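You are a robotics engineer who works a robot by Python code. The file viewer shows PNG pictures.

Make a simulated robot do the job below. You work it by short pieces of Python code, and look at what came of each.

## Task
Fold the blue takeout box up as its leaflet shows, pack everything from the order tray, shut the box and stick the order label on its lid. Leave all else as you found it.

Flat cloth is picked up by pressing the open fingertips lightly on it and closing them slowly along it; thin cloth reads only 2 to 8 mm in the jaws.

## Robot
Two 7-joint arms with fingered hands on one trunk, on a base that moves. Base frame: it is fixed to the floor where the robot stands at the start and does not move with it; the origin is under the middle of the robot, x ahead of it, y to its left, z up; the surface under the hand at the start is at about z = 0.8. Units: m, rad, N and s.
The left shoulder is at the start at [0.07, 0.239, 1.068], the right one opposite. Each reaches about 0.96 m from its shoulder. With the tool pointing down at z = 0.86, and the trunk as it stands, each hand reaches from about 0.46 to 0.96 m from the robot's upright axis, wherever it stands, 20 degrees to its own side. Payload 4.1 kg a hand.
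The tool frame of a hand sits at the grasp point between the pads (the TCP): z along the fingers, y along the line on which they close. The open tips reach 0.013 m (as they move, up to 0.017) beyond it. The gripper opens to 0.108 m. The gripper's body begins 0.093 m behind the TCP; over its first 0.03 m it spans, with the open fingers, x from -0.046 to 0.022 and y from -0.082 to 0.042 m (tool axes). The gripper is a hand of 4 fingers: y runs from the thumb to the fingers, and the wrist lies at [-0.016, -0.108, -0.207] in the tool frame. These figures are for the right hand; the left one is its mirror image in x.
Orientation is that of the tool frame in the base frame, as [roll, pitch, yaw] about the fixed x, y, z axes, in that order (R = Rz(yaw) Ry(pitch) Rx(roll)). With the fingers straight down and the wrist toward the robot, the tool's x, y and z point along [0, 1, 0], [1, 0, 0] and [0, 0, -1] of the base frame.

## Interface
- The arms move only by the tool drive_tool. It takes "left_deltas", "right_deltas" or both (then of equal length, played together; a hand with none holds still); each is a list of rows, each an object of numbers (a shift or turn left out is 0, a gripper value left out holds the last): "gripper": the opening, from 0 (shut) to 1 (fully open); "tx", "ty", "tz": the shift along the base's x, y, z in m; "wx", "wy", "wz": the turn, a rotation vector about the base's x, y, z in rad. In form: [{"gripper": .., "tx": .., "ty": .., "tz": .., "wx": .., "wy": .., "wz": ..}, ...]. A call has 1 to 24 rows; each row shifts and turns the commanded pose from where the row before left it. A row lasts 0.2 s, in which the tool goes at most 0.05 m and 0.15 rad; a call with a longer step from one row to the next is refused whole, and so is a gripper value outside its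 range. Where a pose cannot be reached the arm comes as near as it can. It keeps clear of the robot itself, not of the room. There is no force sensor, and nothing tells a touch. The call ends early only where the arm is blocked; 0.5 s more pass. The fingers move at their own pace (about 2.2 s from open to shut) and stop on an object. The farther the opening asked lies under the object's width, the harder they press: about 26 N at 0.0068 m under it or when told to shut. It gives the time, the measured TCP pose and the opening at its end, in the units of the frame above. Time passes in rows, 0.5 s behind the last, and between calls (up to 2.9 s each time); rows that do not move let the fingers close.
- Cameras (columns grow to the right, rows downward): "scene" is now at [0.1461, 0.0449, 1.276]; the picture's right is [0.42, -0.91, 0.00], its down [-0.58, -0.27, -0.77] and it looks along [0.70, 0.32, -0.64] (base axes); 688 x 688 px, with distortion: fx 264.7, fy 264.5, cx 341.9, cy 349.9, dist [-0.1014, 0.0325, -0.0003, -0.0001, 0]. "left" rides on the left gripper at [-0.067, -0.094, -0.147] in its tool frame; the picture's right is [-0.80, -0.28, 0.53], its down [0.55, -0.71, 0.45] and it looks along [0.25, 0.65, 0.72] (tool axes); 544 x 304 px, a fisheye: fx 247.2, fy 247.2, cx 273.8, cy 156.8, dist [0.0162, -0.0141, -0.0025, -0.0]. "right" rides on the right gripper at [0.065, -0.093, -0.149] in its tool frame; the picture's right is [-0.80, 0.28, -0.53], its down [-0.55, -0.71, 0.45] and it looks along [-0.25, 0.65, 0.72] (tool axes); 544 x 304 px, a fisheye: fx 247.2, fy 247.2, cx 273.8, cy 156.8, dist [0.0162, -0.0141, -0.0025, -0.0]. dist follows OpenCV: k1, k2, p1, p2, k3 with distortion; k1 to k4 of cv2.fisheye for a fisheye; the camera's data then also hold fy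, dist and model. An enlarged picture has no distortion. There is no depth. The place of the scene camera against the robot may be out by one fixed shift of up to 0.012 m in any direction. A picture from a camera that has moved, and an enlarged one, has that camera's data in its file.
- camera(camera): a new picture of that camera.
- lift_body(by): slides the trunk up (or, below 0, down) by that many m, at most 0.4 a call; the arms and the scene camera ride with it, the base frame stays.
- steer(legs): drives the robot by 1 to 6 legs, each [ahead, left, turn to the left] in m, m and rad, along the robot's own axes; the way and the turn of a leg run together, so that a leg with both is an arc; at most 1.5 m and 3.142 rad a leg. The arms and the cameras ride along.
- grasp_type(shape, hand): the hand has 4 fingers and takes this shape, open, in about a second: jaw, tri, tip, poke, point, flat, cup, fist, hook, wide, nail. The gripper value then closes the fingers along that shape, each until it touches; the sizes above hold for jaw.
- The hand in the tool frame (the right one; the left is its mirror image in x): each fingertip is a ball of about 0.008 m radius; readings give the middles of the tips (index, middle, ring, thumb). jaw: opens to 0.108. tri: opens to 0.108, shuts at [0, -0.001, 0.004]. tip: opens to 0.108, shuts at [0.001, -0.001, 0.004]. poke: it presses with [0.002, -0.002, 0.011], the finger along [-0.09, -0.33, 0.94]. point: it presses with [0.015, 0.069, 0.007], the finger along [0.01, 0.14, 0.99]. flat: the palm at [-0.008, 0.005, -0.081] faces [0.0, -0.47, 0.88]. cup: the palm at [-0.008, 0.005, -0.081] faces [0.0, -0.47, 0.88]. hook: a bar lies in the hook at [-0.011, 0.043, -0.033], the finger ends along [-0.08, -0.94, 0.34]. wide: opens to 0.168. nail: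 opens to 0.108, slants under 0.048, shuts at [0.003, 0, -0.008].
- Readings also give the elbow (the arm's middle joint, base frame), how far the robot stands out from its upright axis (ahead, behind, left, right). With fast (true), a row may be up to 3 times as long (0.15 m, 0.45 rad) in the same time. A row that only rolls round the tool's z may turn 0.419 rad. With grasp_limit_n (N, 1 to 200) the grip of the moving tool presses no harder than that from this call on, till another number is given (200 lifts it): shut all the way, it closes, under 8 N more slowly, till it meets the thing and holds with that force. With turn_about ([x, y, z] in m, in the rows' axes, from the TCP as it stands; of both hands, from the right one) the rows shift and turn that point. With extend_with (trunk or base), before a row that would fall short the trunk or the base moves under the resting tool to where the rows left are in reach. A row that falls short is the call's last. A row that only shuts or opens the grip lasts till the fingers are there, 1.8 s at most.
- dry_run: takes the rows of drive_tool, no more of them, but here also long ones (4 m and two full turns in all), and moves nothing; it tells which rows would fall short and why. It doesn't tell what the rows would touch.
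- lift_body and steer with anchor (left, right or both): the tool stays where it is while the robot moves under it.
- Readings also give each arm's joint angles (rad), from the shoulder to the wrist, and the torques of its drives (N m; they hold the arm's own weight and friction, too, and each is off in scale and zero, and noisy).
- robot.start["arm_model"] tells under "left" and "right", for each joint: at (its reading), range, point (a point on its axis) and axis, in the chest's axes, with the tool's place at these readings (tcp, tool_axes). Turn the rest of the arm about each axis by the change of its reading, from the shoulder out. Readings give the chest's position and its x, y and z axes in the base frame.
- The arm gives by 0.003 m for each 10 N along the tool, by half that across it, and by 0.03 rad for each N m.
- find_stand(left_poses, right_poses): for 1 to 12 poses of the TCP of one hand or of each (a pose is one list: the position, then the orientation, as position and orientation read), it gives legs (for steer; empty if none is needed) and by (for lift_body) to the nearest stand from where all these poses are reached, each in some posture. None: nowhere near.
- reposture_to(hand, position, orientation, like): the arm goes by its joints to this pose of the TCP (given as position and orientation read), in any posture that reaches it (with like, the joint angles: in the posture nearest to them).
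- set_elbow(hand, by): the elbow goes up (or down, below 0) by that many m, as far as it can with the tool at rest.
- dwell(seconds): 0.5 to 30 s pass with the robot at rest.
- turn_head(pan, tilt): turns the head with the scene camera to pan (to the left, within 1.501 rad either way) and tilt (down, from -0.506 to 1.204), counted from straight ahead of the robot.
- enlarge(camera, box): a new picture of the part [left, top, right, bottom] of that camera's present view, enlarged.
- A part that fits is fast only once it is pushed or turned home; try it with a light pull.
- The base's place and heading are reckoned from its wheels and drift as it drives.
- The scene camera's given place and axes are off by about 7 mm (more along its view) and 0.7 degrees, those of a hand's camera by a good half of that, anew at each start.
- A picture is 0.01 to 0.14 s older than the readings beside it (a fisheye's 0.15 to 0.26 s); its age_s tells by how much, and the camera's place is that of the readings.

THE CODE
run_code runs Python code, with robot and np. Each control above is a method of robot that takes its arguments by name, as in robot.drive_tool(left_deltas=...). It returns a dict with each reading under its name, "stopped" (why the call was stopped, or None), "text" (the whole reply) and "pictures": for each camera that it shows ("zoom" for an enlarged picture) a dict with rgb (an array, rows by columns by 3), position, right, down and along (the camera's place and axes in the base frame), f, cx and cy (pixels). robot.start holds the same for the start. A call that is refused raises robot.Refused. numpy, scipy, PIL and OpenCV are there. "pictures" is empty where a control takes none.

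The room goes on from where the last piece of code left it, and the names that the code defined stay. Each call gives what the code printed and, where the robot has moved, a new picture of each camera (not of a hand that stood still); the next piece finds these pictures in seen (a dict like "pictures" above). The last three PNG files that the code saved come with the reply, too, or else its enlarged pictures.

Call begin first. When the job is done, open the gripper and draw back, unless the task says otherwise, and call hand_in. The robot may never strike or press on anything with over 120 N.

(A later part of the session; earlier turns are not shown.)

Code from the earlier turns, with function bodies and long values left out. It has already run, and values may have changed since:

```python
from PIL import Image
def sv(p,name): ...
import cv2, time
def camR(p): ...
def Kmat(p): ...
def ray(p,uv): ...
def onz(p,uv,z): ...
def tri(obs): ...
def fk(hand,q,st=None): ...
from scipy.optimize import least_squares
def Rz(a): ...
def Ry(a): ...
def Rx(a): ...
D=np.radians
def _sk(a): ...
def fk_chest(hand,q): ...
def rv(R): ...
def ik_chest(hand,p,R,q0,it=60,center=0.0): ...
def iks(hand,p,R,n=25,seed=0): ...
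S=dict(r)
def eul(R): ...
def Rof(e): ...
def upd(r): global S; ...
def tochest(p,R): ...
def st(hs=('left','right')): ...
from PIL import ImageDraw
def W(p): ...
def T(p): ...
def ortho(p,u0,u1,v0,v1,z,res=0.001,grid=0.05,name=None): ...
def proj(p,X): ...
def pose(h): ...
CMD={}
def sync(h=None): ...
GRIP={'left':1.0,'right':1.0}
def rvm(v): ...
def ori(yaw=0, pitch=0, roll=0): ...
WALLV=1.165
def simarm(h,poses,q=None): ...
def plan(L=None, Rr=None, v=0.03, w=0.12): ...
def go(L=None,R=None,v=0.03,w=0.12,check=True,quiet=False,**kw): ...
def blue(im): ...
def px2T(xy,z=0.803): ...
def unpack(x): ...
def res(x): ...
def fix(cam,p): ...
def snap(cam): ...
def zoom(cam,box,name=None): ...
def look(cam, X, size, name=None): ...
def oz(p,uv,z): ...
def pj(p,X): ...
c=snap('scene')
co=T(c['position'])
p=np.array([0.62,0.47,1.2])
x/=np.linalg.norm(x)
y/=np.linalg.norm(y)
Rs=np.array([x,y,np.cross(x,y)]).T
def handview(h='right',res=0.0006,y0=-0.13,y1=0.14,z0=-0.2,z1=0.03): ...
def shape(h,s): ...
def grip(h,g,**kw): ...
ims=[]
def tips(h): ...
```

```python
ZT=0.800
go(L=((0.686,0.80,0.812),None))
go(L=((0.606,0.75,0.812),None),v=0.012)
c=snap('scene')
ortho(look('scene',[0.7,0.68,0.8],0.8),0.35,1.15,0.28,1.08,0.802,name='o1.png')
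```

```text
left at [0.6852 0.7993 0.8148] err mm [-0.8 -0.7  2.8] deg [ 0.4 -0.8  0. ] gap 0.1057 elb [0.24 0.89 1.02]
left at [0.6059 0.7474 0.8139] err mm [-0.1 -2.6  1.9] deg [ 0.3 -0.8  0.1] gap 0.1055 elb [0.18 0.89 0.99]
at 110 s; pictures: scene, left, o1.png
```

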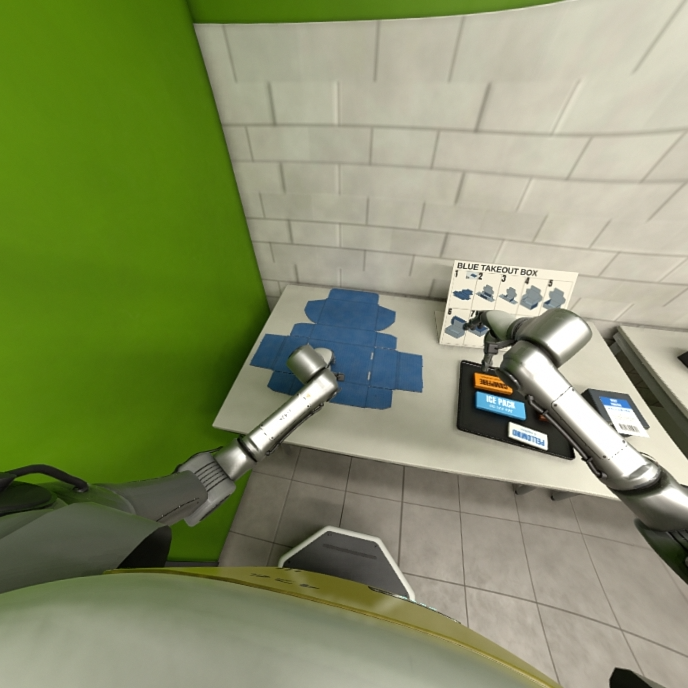

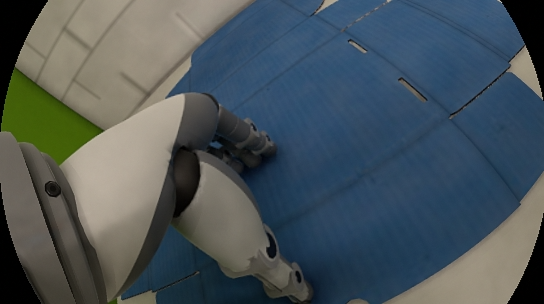

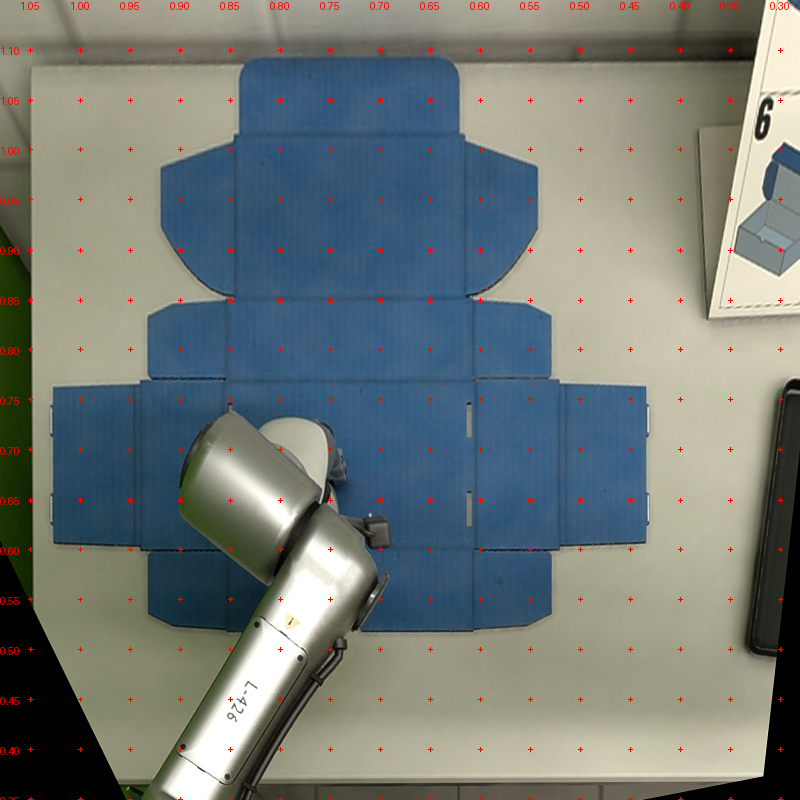

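```python
go(L=((0.606,0.75,0.86),None))
shape('left','flat'); print(S['left_fingertips'])
def tipgo(h,X,Rm,ti):  # TCP position for putting tool-frame point ti at X
    return np.array(X,float)-Rm@np.array(ti,float)
def wrench(h,tau0):
    q=S[h+'_joint angles']; p,Rm,pts,axs=fk(h,q); J=np.r_[np.cross(axs,p-pts).T,axs.T]
    dt=np.array(S[h+'_joint torques'])-tau0
    Wt=np.diag([1,1,1,2,5,5,5.])
    return T(-np.linalg.lstsq(Wt@J[:3].T,Wt@dt,rcond=None)[0])
Rm=ori(0,-8,0); ft=np.array(S['left_fingertips']); print(ft@Rm.T)
ti=ft[1]
go(L=(tipgo('left',[0.80,0.75,0.83],Rm,ti),Rm))
t0=np.array(S['left_joint torques'])
for z in (0.815,0.811,0.808,0.805,0.802):
    go(L=(tipgo('left',[0.80,0.75,z],Rm,ti),Rm),quiet=True)
    print(z,tips('left')[:,2],wrench('left',t0))
```

```text
left at [0.6049 0.7486 0.8588] err mm [-1.1 -1.4 -1.2] deg [ 0.1 -0.   0.1] gap 0.1051 elb [0.19 0.89 0.99]
[[-0.0121, 0.102, -0.0215], [0.0121, 0.1107, -0.0179], [0.0345, 0.1019, -0.0218], [-0.0143, 0.0517, -0.0283]]
[[ 0.104  -0.0121  0.0071]
 [ 0.1121  0.0121  0.0023]
 [ 0.1039  0.0345  0.0074]
 [ 0.0551 -0.0143  0.0208]]
left at [0.6894 0.7368 0.827 ] err mm [ 1.5 -1.1 -0.7] deg [ 0.2 -0.1  0. ] gap 0.1038 elb [0.28 0.87 1.04]
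0.815 [0.8259 0.819  0.8251 0.836 ] [ 0.138  -0.1649  0.3157]
0.811 [0.8212 0.8144 0.8206 0.8314] [ 1.1594  0.2084 -1.2383]
0.808 [0.8179 0.8105 0.8173 0.8281] [-0.1986 -0.1486  0.6395]
0.805 [0.8175 0.8118 0.8168 0.8274] [0.1319 0.5745 2.1651]
0.802 [0.8144 0.8088 0.8138 0.8239] [0.4346 0.8645 3.6406]
at 116 s; pictures: scene, left
```

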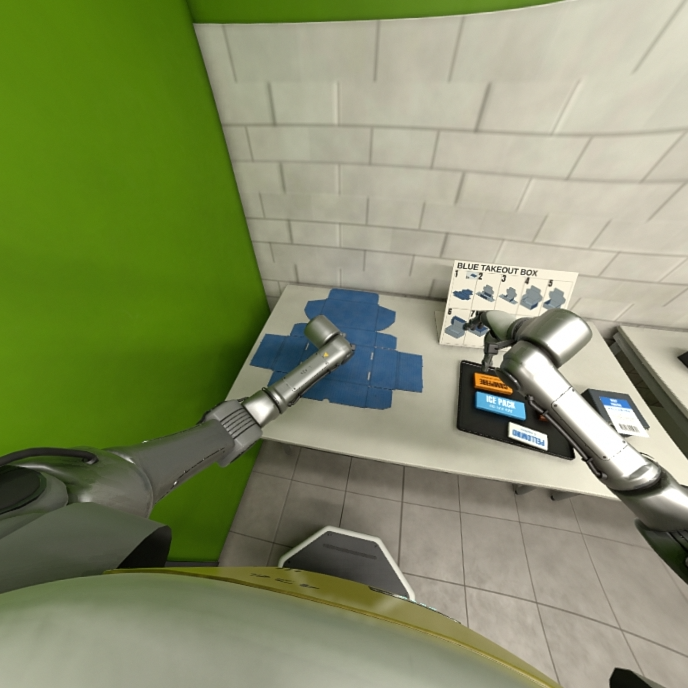

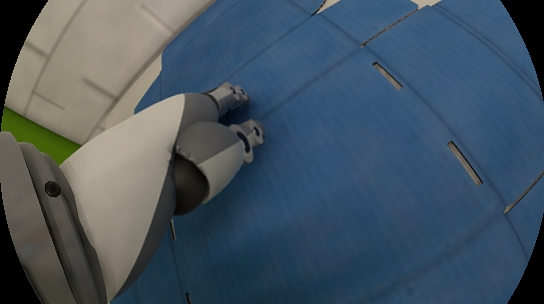

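```python
go(L=(tipgo('left',[0.80,0.75,0.798],Rm,ti),Rm)); print(tips('left')[:,2],wrench('left',t0))
go(L=(tipgo('left',[0.73,0.71,0.798],Rm,ti),Rm),v=0.012); print(tips('left')[:,2],wrench('left',t0))
ortho(look('scene',[0.7,0.68,0.8],0.8),0.35,1.15,0.28,1.08,0.802,name='o1.png')
```

```text
left at [0.6879 0.736  0.7983] err mm [ 0.  -1.9  2.6] deg [ 0.3 -1.4 -0.1] gap 0.1038 elb [0.28 0.86 1.04]
[0.813  0.8075 0.8124 0.822 ] [0.3826 1.1439 7.5266]
left at [0.6196 0.698  0.8   ] err mm [1.7 0.1 4.3] deg [ 0.3 -1.4  0.1] gap 0.1038 elb [0.24 0.87 1.01]
[0.8148 0.8089 0.8142 0.8238] [5.8112 3.4261 7.908 ]
at 118 s; pictures: scene, left, o1.png
```

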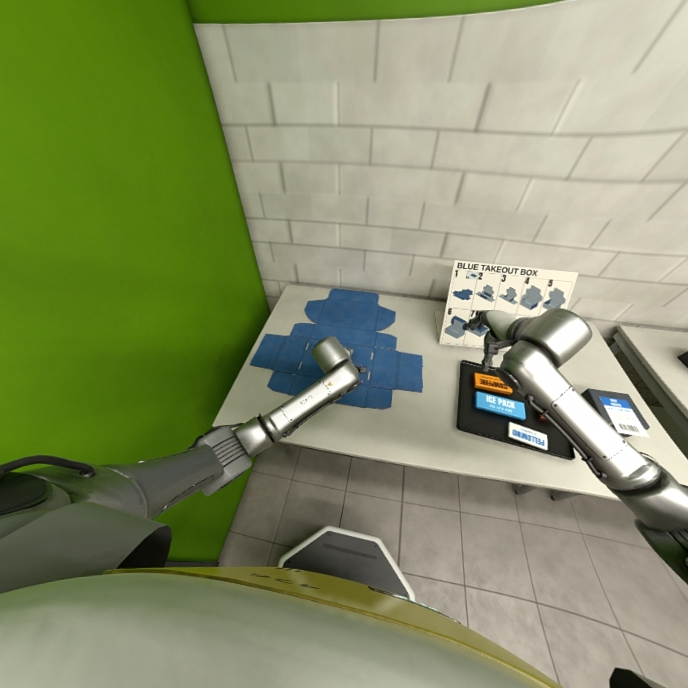

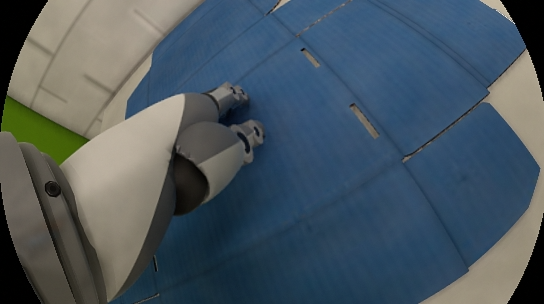

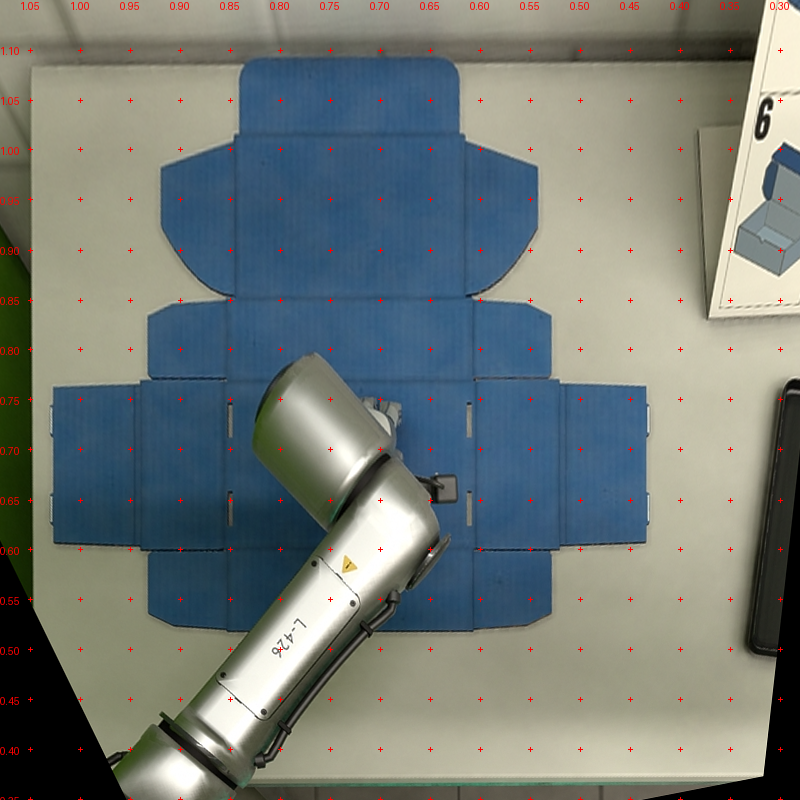

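```python
_go=go
def go(L=None,R=None,v=0.03,w=0.12,check=True,quiet=False,chunk=None,**kw):
    out=plan(L,R,v,w)
    if check:
        for k,x in out.items():
            q,wr=simarm(k,[(a,b) for a,b,_ in x])
            if wr['err']>0.004 or wr['maxv']>WALLV-0.095 or wr['minz']<ZT+0.065:
                raise Exception('check failed %s %s q=%s'%(k,wr,q.round(2)))
    n=len(next(iter(out.values()))); ch=chunk or (6 if 'left' in out else 24)
    for a in range(0,n,ch):
        args={}; new={}
        for k,x in out.items():
            rows=[]; cp,cR=CMD[k]
            for p,Rm,g in x[a:a+ch]:
                dp=W(p-cp); dr=W(rv(Rm@cR.T))
                row=dict(tx=float(dp[0]),ty=float(dp[1]),tz=float(dp[2]),wx=float(dr[0]),wy=float(dr[1]),wz=float(dr[2]))
                if g is not None: row['gripper']=float(g); GRIP[k]=g
                rows.append(row); cp,cR=p,Rm
            args[k+'_deltas']=rows; new[k]=(cp,cR)
        r=upd(robot.drive_tool(**args,**kw)); CMD.update(new)
        short=[l for l in r['text'].split('\n') if 'short' in l or 'block' in l]
        if r.get('stopped') or short:
            print('!!',short); [sync(k) for k in out]; raise Exception('stopped: '+str(r.get('stopped')))
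        if 'left' in out and T(S['left_elbow'])[1]>WALLV-0.11:
            raise Exception('left elbow near wall %s'%T(S['left_elbow']))
    if not quiet:
        for k in out:
            p,Rm=pose(k); print(k,'at',p,'err mm',((p-CMD[k][0])*1000).round(1),'deg',np.degrees(rv(Rm@CMD[k][1].T)).round(1),'gap',S[k+'_finger_gap'],'elb',T(S[k+'_elbow']).round(2))
    return r
def tp(X,Rm,ti,g=None):
    p=np.array(X,float)-Rm@np.array(ti,float)
    return (p,Rm) if g is None else (p,Rm,g)
go(L=((0.63,0.76,0.87),None))
shape('left','point'); LI=np.array(S['left_fingertips'][0]); print(S['left_fingertips'])
Rl=ori(-30,0,0)
go(L=tp([0.745,0.82,0.84],Rl,LI))
t0=np.array(S['left_joint torques'])
go(L=tp([0.745,0.82,0.807],Rl,LI)); print(tips('left')[0],wrench('left',t0))
shape('right','nail'); grip('right',0.35); print(S['right_fingertips'])
RTH=np.array(S['right_fingertips'][3])
Rr=ori(10,10,0)
go(R=tp([0.495,0.66,0.86],Rr,RTH))
```

```text
left at [0.6297 0.7595 0.8712] err mm [-0.3 -0.5  1.2] deg [ 0.2 -0.1 -0.2] gap 0.1038 elb [0.25 0.92 1.03]
[[-0.015, 0.0723, -0.0008], [0.0106, -0.0086, -0.0555], [0.0276, -0.0121, -0.0609], [-0.0126, 0.037, -0.0305]]
left at [0.6897 0.8671 0.8375] err mm [-0.2 -2.  -1.7] deg [ 0.1 -0.  -0.1] gap 0.1036 elb [0.27 1.01 1.08]
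left at [0.6887 0.866  0.807 ] err mm [-1.2 -3.1  0.8] deg [-0.3 -0.5  0. ] gap 0.1036 elb [0.27 0.99 1.07]
[0.7422 0.82   0.8087] [-0.6796  1.7865  6.568 ]
[[0.0012, 0.0256, -0.0084], [-0.0107, -0.0038, -0.0511], [-0.0263, -0.0079, -0.0599], [-0.0014, -0.0273, -0.0088]]
right at [0.5267 0.6682 0.8581] err mm [4.  1.9 2. ] deg [-0.1 -0.2 -0. ] gap 0.0374 elb [0.2  0.35 1.  ]
at 131 s; pictures: scene, right, left
```

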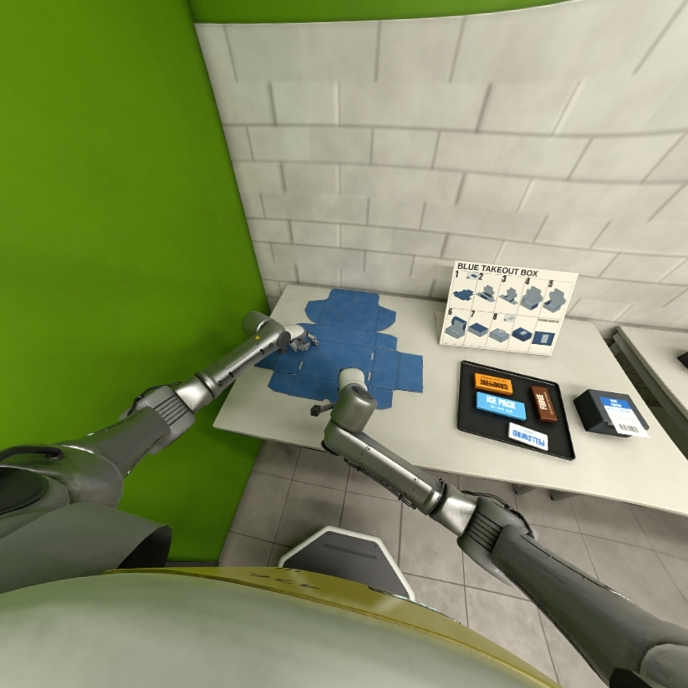

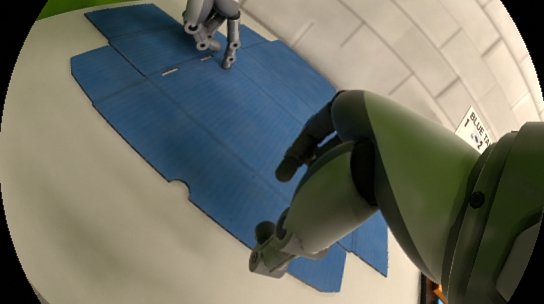

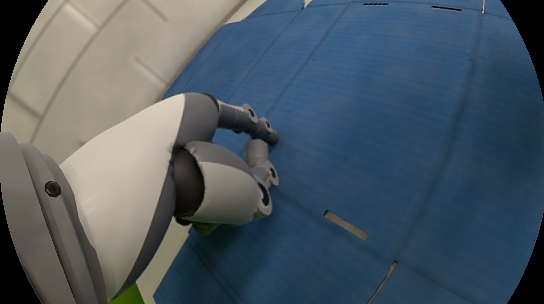

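```python
go(R=tp([0.495,0.66,0.82],Rr,RTH))
t0r=np.array(S['right_joint torques'])
for z in (0.812,0.809,0.807,0.805):
    go(R=tp([0.495,0.66,z],Rr,RTH),quiet=True)
    print(z,tips('right')[[0,3]].ravel(),wrench('right',t0r))
a=look('right',[0.505,0.66,0.805],0.09,'a.png')
b=look('scene',[0.505,0.66,0.805],0.2,'b.png')
```

```text
right at [0.5234 0.6683 0.8177] err mm [0.6 2.  1.6] deg [ 0.  -0.2 -0. ] gap 0.0374 elb [0.19 0.35 0.99]
0.812 [0.5469 0.6729 0.8214 0.496  0.6613 0.8124] [-1.599  -0.7131  2.0252]
0.809 [0.5476 0.6725 0.8187 0.4966 0.6609 0.8099] [-3.1101 -0.9057  3.0464]
0.807 [0.5473 0.6714 0.8177 0.4964 0.6597 0.8087] [0.6227 0.2802 1.5205]
0.805 [0.5474 0.6722 0.8157 0.4965 0.6606 0.8069] [-2.3195 -1.6823  6.2361]
at 134 s; pictures: scene, right, left, a.png, b.png
```

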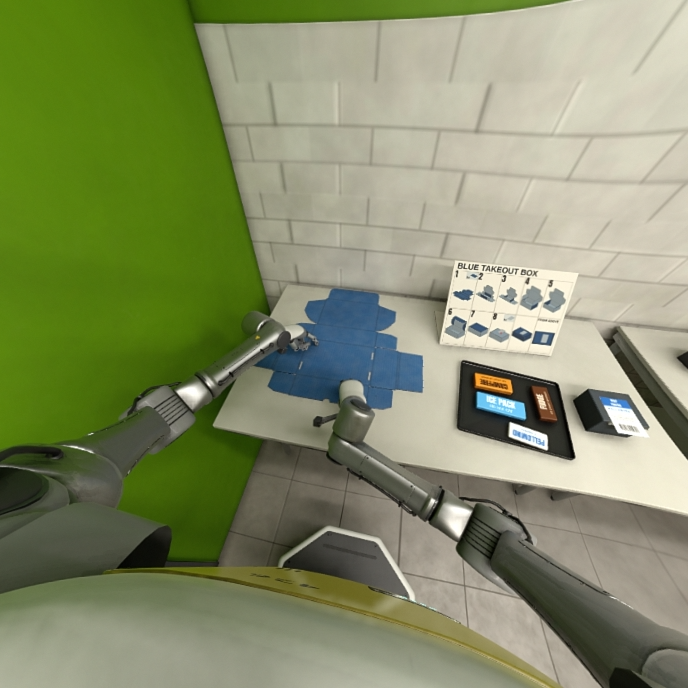

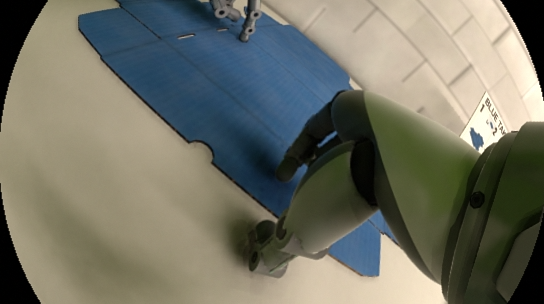

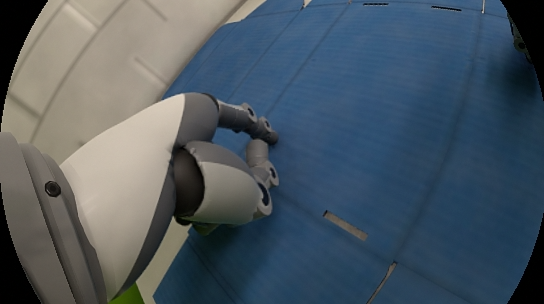

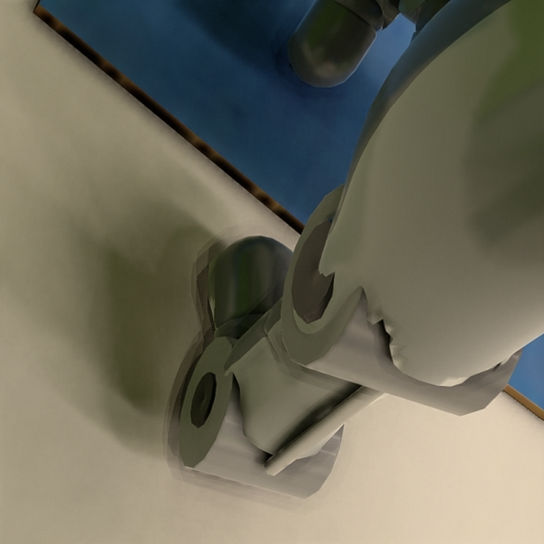

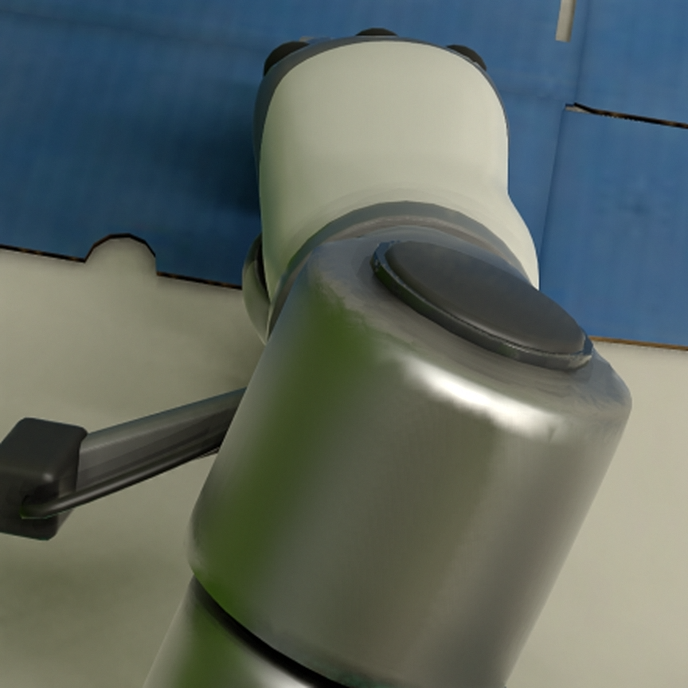

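```python
ims=[]
for u in (0.505,0.512,0.518,0.524):
    go(R=tp([u,0.66,0.804],Rr,RTH),quiet=True,v=0.005)
    print(u,tips('right')[[0,3]].ravel(),wrench('right',t0r))
    ims.append(cv2.resize(zoom('right',[170,140,330,300])['rgb'],(400,400),interpolation=cv2.INTER_AREA))
Image.fromarray(np.vstack([np.hstack(ims[0:2]),np.hstack(ims[2:4])])).save('m.png')
```

```text
0.505 [0.5552 0.6731 0.8163 0.5043 0.6615 0.8075] [-4.8448 -0.5244  8.8878]
0.512 [0.5627 0.6724 0.8174 0.51   0.6603 0.8084] [-5.7192  0.1255 10.34  ]
0.518 [0.5676 0.6736 0.8171 0.5148 0.6621 0.8083] [-7.1562  0.7459 10.0074]
0.524 [0.5746 0.6724 0.8182 0.5247 0.662  0.8095] [-8.774  -1.7087  9.5687]
at 138 s; pictures: scene, right, m.png
```

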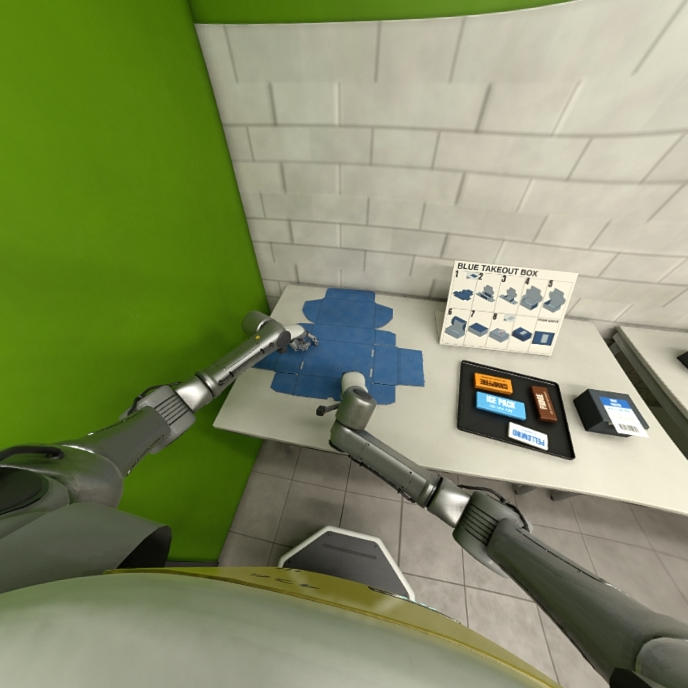

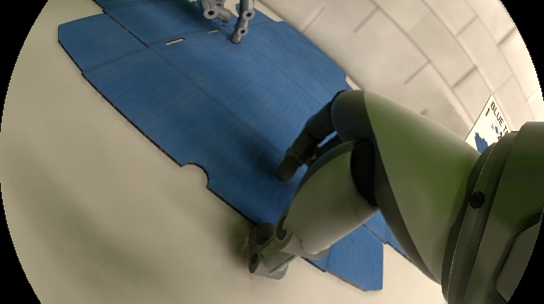

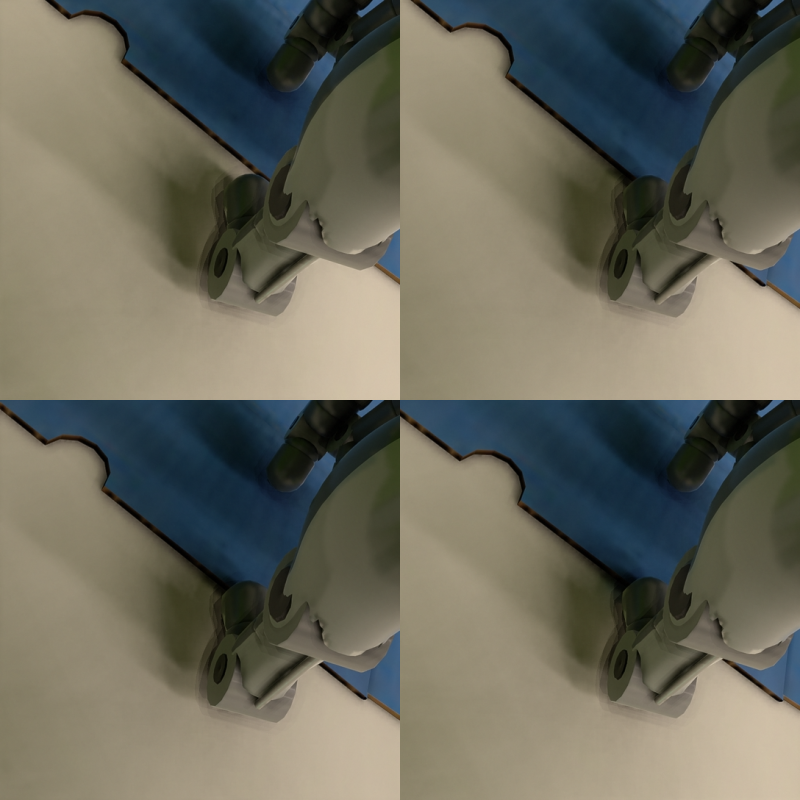

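```python
BX=dict(u=0.686,v=0.731,yaw=0,z=0.801,rx=0,ry=0,F=0,B=0,FL=0,FR=0,BL=0,BR=0,SL=0,SR=0,TL=0,TR=0,IL=0,IR=0,LID=0,DL=0,DR=0,TK=0)
A_=0.084;B_=0.127
def H4(R=np.eye(3),t=(0,0,0)):
    M=np.eye(4);M[:3,:3]=R;M[:3,3]=t;return M
def hinge(P,t,zdeg,ang):  # child frame: x outward from the hinge, y along the hinge, z = inner face normal
    return P@H4(Rz(D(zdeg)),t)@H4(Ry(-D(ang)))
def frames(b):
    f={}; f['base']=H4(Rz(D(b['yaw']))@Ry(D(b['ry']))@Rx(D(b['rx'])),(b['u'],b['v'],b['z']))
    f['F']=hinge(f['base'],(-A_,0,0),180,b['F']); f['B']=hinge(f['base'],(A_,0,0),0,b['B'])
    f['FL']=hinge(f['F'],(0,-0.1245,0),-90,b['FL']); f['FR']=hinge(f['F'],(0,0.1245,0),90,b['FR'])
    f['BL']=hinge(f['B'],(0,0.1245,0),90,b['BL']); f['BR']=hinge(f['B'],(0,-0.1245,0),-90,b['BR'])
    for s,sg in (('L',1),('R',-1)):
        f['S'+s]=hinge(f['base'],(0,sg*B_,0),90*sg,b['S'+s]); f['T'+s]=hinge(f['S'+s],(0.084,0,0),0,b['T'+s]); f['I'+s]=hinge(f['T'+s],(0.0065,0,0),0,b['I'+s])
    f['LID']=hinge(f['B'],(0.083,0,0),0,b['LID']); f['TK']=hinge(f['LID'],(0.167,0,0),0,b['TK'])
    f['DL']=hinge(f['LID'],(0,0.116,0),90,b['DL']); f['DR']=hinge(f['LID'],(0,-0.116,0),-90,b['DR'])
    return f
ear=np.array([(0,0.002),(0.075,0.002),(0.078,0.005),(0.078,0.065),(0.053,0.077),(0,0.080)])
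dust=np.array([(0,0.002),(0.02,0.008),(0.04,0.024),(0.06,0.05),(0.072,0.07),(0.072,0.132),(0,0.158)])
def rect(x0,x1,w0,w1=None): w1=w1 or w0; return np.array([(x0,-w0),(x1,-w1),(x1,w1),(x0,w0)])
inner=np.array([(0,-0.081),(0.080,-0.078),(0.080,-0.061),(0.0835,-0.058),(0.0835,-0.03),(0.080,-0.027),(0.080,0.027),(0.0835,0.03),(0.0835,0.058),(0.080,0.061),(0.080,0.078),(0,0.081)])
POLY={'base':rect(-A_,A_,B_),'F':rect(0,0.082,0.1245),'B':rect(0,0.083,0.1245),'FL':ear,'FR':ear*[1,-1],'BL':ear*[1,-1],'BR':ear,
 'SL':rect(0,0.084,0.085),'SR':rect(0,0.084,0.085),'TL':rect(0,0.0065,0.081),'TR':rect(0,0.0065,0.081),'IL':inner,'IR':inner,'LID':rect(0,0.167,0.116),
 'TK':np.array([(0,-0.111),(0.056,-0.111),(0.07,-0.105),(0.076,-0.091),(0.076,0.091),(0.07,0.105),(0.056,0.111),(0,0.111)]),'DL':dust*[1,-1],'DR':dust}
def bp(name,x,y,z=0,b=None):
    return (frames(b or BX)[name]@[x,y,z,1])[:3]
def polys(b):
    f=frames(b); out={k:np.c_[v,np.zeros(len(v))]@f[k][:3,:3].T+f[k][:3,3] for k,v in POLY.items()}
    for i,(sx,sy) in enumerate([(1,1),(1,-1),(-1,1),(-1,-1)]):
        v=np.array([(0.028*sx,0.1185*sy),(0.061*sx,0.1185*sy),(0.061*sx,0.1225*sy),(0.028*sx,0.1225*sy)])
        out['slot%d'%i]=np.c_[v,np.zeros(4)]@f['base'][:3,:3].T+f['base'][:3,3]
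    return out
def overlay(p,b=None,name=None,scale=1,only=None,pts=None):
    I=Image.fromarray(p['rgb']); I=I.resize((int(I.width*scale),int(I.height*scale)),Image.BICUBIC); d=ImageDraw.Draw(I)
    for k,v in polys(b or BX).items():
        if only and k not in only: continue
        vv=np.vstack([np.linspace(v[i],v[(i+1)%len(v)],5) for i in range(len(v))])
        if (((W(vv)-p['position'])@p['along'])<0.01).any(): continue
        uv=(pj(p,vv)+0.5)*scale-0.5; d.line([tuple(x) for x in uv],fill=(255,255,0) if k[0]!='s' else (255,0,0),width=1)
    if pts is not None:
        for x,y in (pj(p,pts)+0.5)*scale: d.ellipse([x-3,y-3,x+3,y+3],outline=(255,0,0))
    if name: I.save(name)
    return I
def fitpts(obs,keys,b=None,apply=True):
    # obs: (pic,uv,panel,x,y)
    b=dict(b or BX); sc=np.array([0.01 if k in 'uvz' else 5. for k in keys])
    def f(x):
        bb=dict(b); bb.update({k:b[k]+x[i]*sc[i] for i,k in enumerate(keys)}); fr=frames(bb); out=[]
        for p,uv,n,xx,yy in obs:
            X=W((fr[n]@[xx,yy,0,1])[:3]); out.append(np.cross(X-p['position'],ray(p,uv)[0])*1000)
        return np.r_[np.ravel(out),x*0.01]
    s=least_squares(f,np.zeros(len(keys))); bb={k:round(float(b[k]+s.x[i]*sc[i]),4) for i,k in enumerate(keys)}
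    print(bb,'res mm',np.linalg.norm(s.fun[:3*len(obs)].reshape(-1,3),axis=1).round(1))
    if apply: BX.update(bb)
    return bb
def silfit(pics,keys,b=None,apply=True,iters=3,verbose=True):
    # fit the model's silhouette to the blue mask (pixels of the robot are ignored by robust weights)
    from scipy.optimize import minimize
    b=dict(b or BX); sc=np.array([0.004 if k in 'uvz' else (1.5 if k in('yaw','rx','ry') else 5.) for k in keys])
    data=[]
    for p in pics:
        im=p['rgb'].astype(np.float32); bl=blue(im); m=(bl>0.06).astype(np.float32)
        tab=((im.min(-1)>70)&(bl<0.0)&(bl>-0.13)).astype(np.float32)
        data.append((p,m-0.7*tab-0.15*(1-m)))
    def cost(x):
        bb=dict(b); bb.update({k:b[k]+x[i]*sc[i] for i,k in enumerate(keys)}); P=polys(bb); c=0
        for p,wt in data:
            M=np.zeros(wt.shape,np.uint8)
            for k,v in P.items():
                if k[0]=='s': continue
                if p.get('dist') is not None: v=np.vstack([np.linspace(v[i],v[(i+1)%len(v)],4)[:-1] for i in range(len(v))])
                cv2.fillPoly(M,[np.round(pj(p,v)*16).astype(np.int32)],255,cv2.LINE_AA,4)
            c-=float((M*wt).sum())/255
        return c
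    x=np.zeros(len(keys)); c=cost(x)
    for step in (3,1.5,0.7,0.3,0.12):
        for it in range(8):
            imp=False
            for i in range(len(keys)):
                for sg in (1,-1):
                    while True:
                        y=x.copy(); y[i]+=sg*step; cy=cost(y)
                        if cy<c-0.5: x,c,imp=y,cy,True
                        else: break
            if not imp: break
    bb={k:round(float(b[k]+x[i]*sc[i]),4) for i,k in enumerate(keys)}
    if verbose: print(bb)
    if apply: BX.update(bb)
    return bb
go(R=[tp([0.505,0.66,0.808],Rr,RTH),tp([0.50,0.64,0.85],Rr,RTH)])
a=look('scene',[0.76,0.72,0.8],0.8)
t=time.time(); silfit([a],['u','v','yaw']); print(time.time()-t)
overlay(a,name='a.png')
```

```text
right at [0.5277 0.6451 0.8465] err mm [-0.1 -1.2  0.4] deg [ 0.  -0.1  0. ] gap 0.0371 elb [0.19 0.33 0.99]
{'u': 0.6936, 'v': 0.7283, 'yaw': 3.27}
0.4057803153991699
at 139 s; pictures: scene, right, a.png
```

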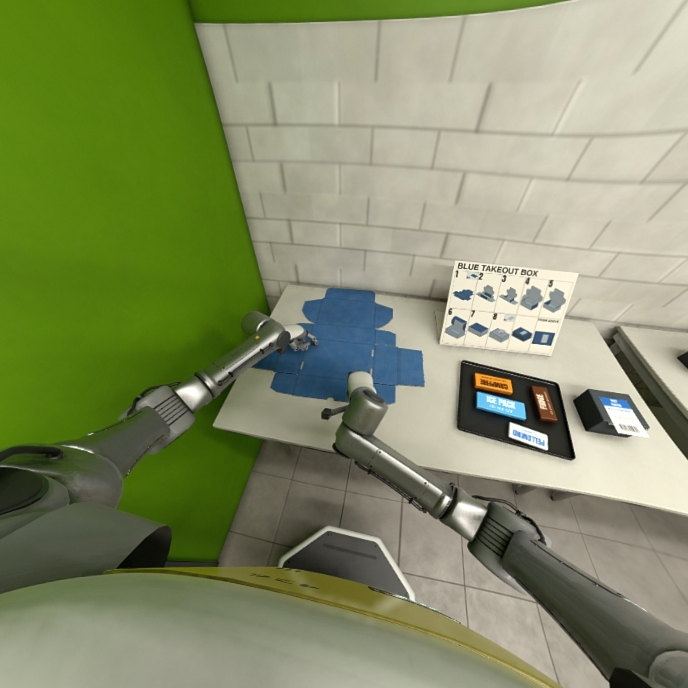

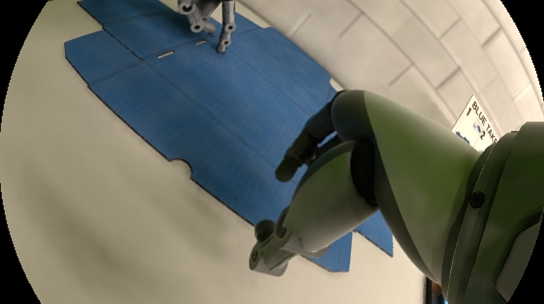

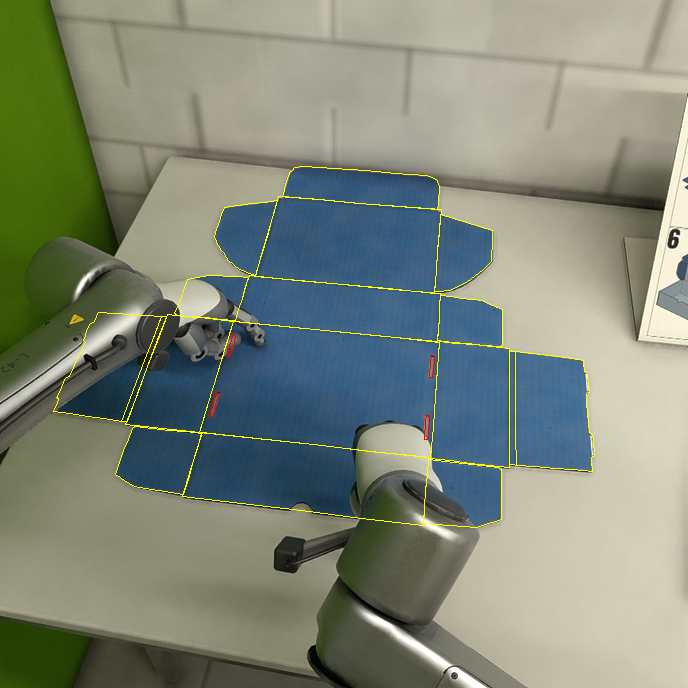

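```python
go(L=tp([0.745,0.82,0.83],Rl,LI),quiet=True)
go(R=((0.52,0.55,0.90),ori(10,10,0)))
Rl=ori(-45,0,0); X=bp('base',0.055,-0.03); print(X)
go(L=tp([X[0],X[1],0.83],Rl,LI))
t0=np.array(S['left_joint torques'])
go(L=tp([X[0],X[1],0.803],Rl,LI)); print(tips('left')[0],wrench('left',t0))
go(R=((0.62,0.42,1.2),Rs))
ims=[]
for g in (0.8,0.55,0.45,0.38):
    grip('right',g); upd(robot.dwell(seconds=0.6))
    I=handview(res=0.0003,y0=-0.075,y1=0.06,z0=-0.06,z1=0.025); ImageDraw.Draw(I).text((30,20),str(g),fill=(0,0,255)); ims.append(np.array(I)); print(g,S['right_finger_gap'],S['right_fingertips'])
Image.fromarray(np.vstack([np.hstack(ims[0:2]),np.hstack(ims[2:4])])).save('h1.png')
```

```text
right at [0.5198 0.5498 0.8997] err mm [-0.2 -0.2 -0.3] deg [ 0.  -0.1  0. ] gap 0.037 elb [0.18 0.24 1.  ]
[0.7502 0.7015 0.801 ]
left at [0.7085 0.7627 0.8304] err mm [-1.2 -0.5  1.2] deg [ 0.1  0.1 -0.1] gap 0.0001 elb [0.32 0.95 1.09]
left at [0.7092 0.762  0.8061] err mm [-0.5 -1.2  3.9] deg [-0.7 -0.5 -0.1] gap 0.0001 elb [0.32 0.94 1.08]
[0.7471 0.7026 0.8075] [-1.6511  1.7256 11.5341]
right at [0.6222 0.4183 1.2   ] err mm [ 2.2 -1.7  0. ] deg [-0. -0. -0.] gap 0.037 elb [0.37 0.13 1.26]
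0.8 0.0875 [[0.0001, 0.0515, 0.0042], [-0.0107, -0.0038, -0.0511], [-0.0263, -0.0079, -0.0599], [-0.0061, -0.0517, 0.0029]]
0.55 0.0581 [[0.0005, 0.037, -0.002], [-0.009, -0.0036, -0.0507], [-0.0269, -0.007, -0.0604], [-0.003, -0.0364, -0.0028]]
0.45 0.0483 [[0.0013, 0.0307, -0.0072], [-0.009, -0.0036, -0.0507], [-0.0266, -0.0075, -0.0595], [-0.0027, -0.0333, -0.0088]]
0.38 0.0399 [[0.0007, 0.0286, -0.0064], [-0.009, -0.0036, -0.0507], [-0.0266, -0.0075, -0.0595], [-0.0008, -0.029, -0.0086]]
at 154 s; pictures: scene, right, left, h1.png
```

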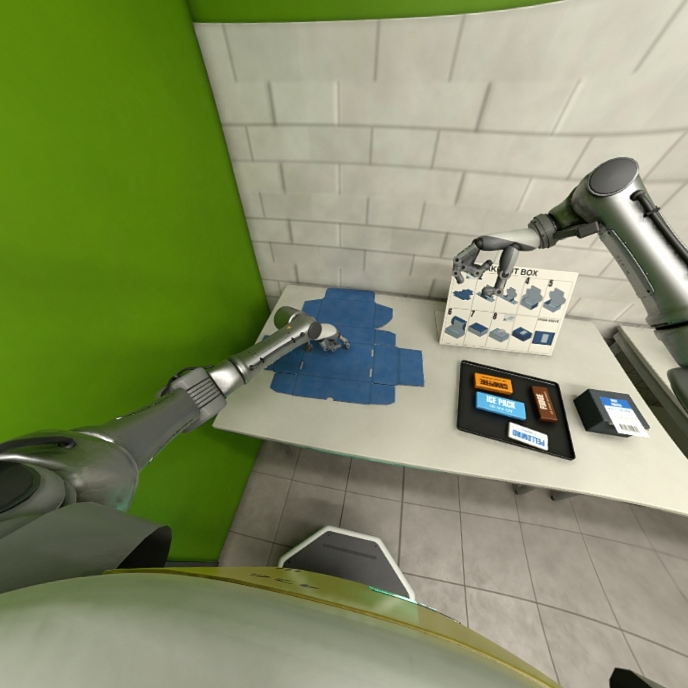

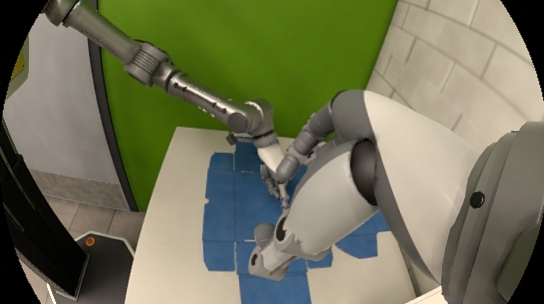

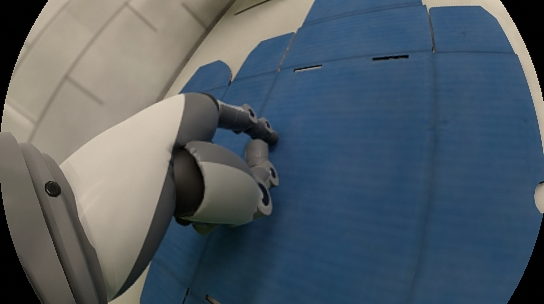

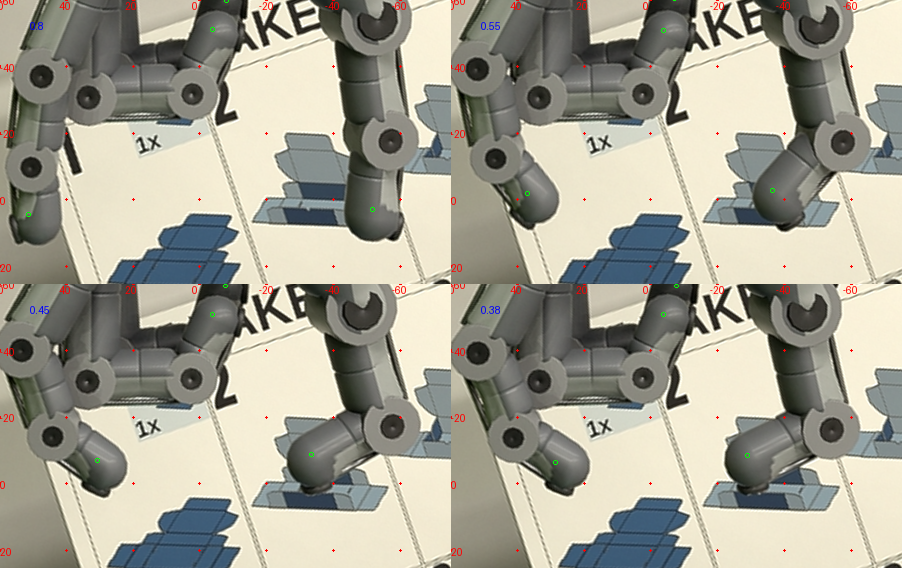

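```python
grip('right',0.55); upd(robot.dwell(seconds=0.6)); RTH=np.array(S['right_fingertips'][3]); print(S['right_fingertips'])
Rr=ori(3,8,0)
def fe(d,z): X=bp('base',-0.166+d,-0.035); return [X[0],X[1],z]
go(R=[((0.55,0.48,1.0),Rr),tp(fe(-0.02,0.88),Rr,RTH)])
go(R=tp(fe(-0.02,0.82),Rr,RTH))
t0r=np.array(S['right_joint torques'])
for z in (0.812,0.809,0.807):
    go(R=tp(fe(-0.02,z),Rr,RTH),quiet=True)
    print(z,tips('right')[[0,3]].ravel(),wrench('right',t0r))
ims=[]
for d in (-0.008,-0.003,0.002,0.007):
    go(R=tp(fe(d,0.807),Rr,RTH),quiet=True,v=0.005)
    print(fe(d,0)[0],tips('right')[[0,3]].ravel(),wrench('right',t0r))
    ims.append(cv2.resize(zoom('right',[180,170,310,300])['rgb'],(400,400),interpolation=cv2.INTER_AREA))
Image.fromarray(np.vstack([np.hstack(ims[0:2]),np.hstack(ims[2:4])])).save('m.png')
```

```text
[[0.0005, 0.0366, -0.0017], [-0.009, -0.0036, -0.0507], [-0.0266, -0.0075, -0.0595], [-0.0026, -0.0371, -0.0035]]
right at [0.5477 0.6893 0.8805] err mm [ 0.8  2.  -1.2] deg [-0.2  0.2  0. ] gap 0.0595 elb [0.28 0.36 1.04]
right at [0.5447 0.6871 0.8207] err mm [-2.2 -0.2 -1. ] deg [-0.2  0.2  0. ] gap 0.0595 elb [0.27 0.36 1.03]
0.812 [0.5834 0.6901 0.8201 0.5104 0.6831 0.8118] [ 0.5996  0.4212 -0.7156]
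0.809 [0.5832 0.6907 0.8176 0.5107 0.682  0.81  ] [-0.642  -0.2798  5.3204]
0.807 [0.5834 0.6907 0.8175 0.5092 0.6829 0.8096] [-2.4842 -0.9203  9.3417]
0.521879748381286 [0.5952 0.6913 0.8194 0.5196 0.6841 0.8109] [-4.4747 -0.5514  8.7531]
0.5268716074823668 [0.5988 0.6922 0.8196 0.5255 0.6854 0.8108] [-6.3591 -0.6011  9.6254]
0.5318634665834476 [0.6025 0.6929 0.8192 0.527  0.6847 0.8106] [-9.394   1.0719 10.6607]
0.5368553256845283 [0.6072 0.6928 0.8196 0.5317 0.6847 0.8112] [-16.3255  -2.3699  11.6372]
at 166 s; pictures: scene, right, left, m.png
```

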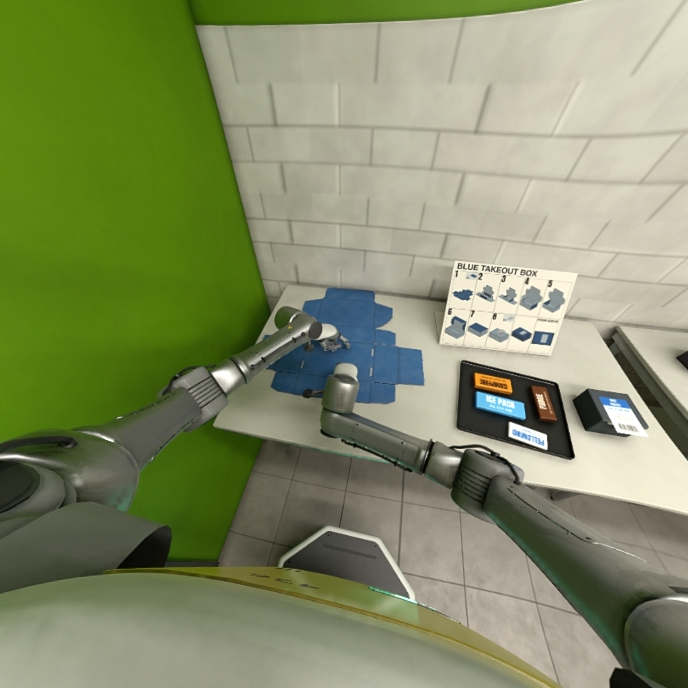

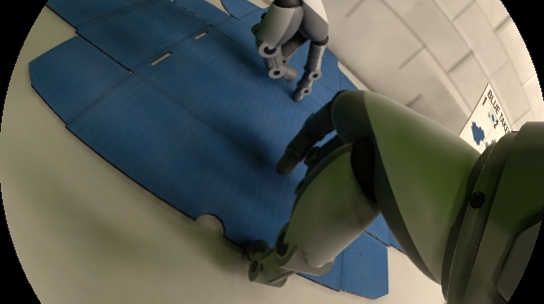

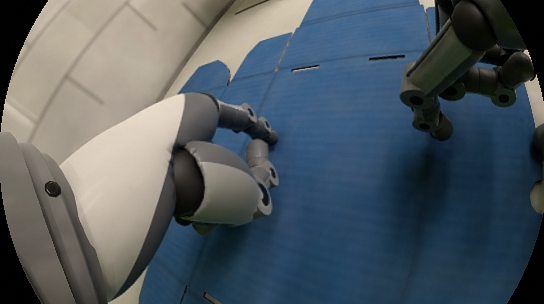

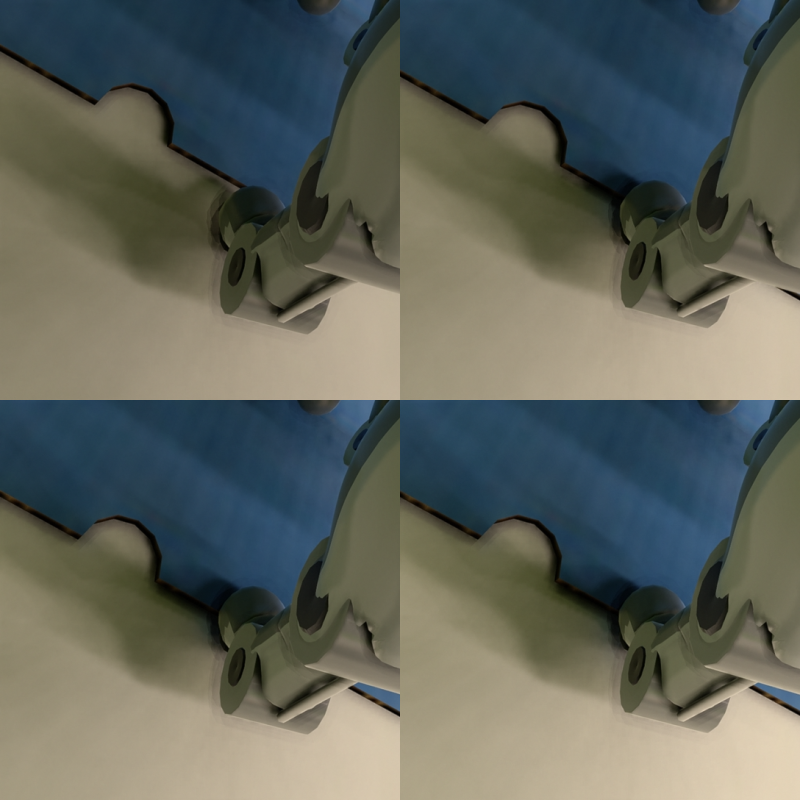

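```python
ims=[]
for th in (3,7,12,18):
    go(R=tp(fe(0.006+0.082*(1-np.cos(D(th))),0.807+0.082*np.sin(D(th))),Rr,RTH),quiet=True,v=0.003)
    print(th,tips('right')[[3]].ravel(),wrench('right',t0r))
    ims.append(cv2.resize(zoom('right',[150,140,310,300])['rgb'],(400,400),interpolation=cv2.INTER_AREA))
Image.fromarray(np.vstack([np.hstack(ims[0:2]),np.hstack(ims[2:4])])).save('m.png')
```

```text
3 [0.5306 0.6853 0.8103] [-15.1922   0.6877   3.2648]
7 [0.5302 0.6847 0.8168] [-16.8845   0.8848   0.6815]
12 [0.533  0.6848 0.8225] [-16.5882   0.5911   1.2194]
18 [0.5341 0.6843 0.8302] [-13.8209   1.0969   0.0747]
at 170 s; pictures: scene, right, left, m.png
```

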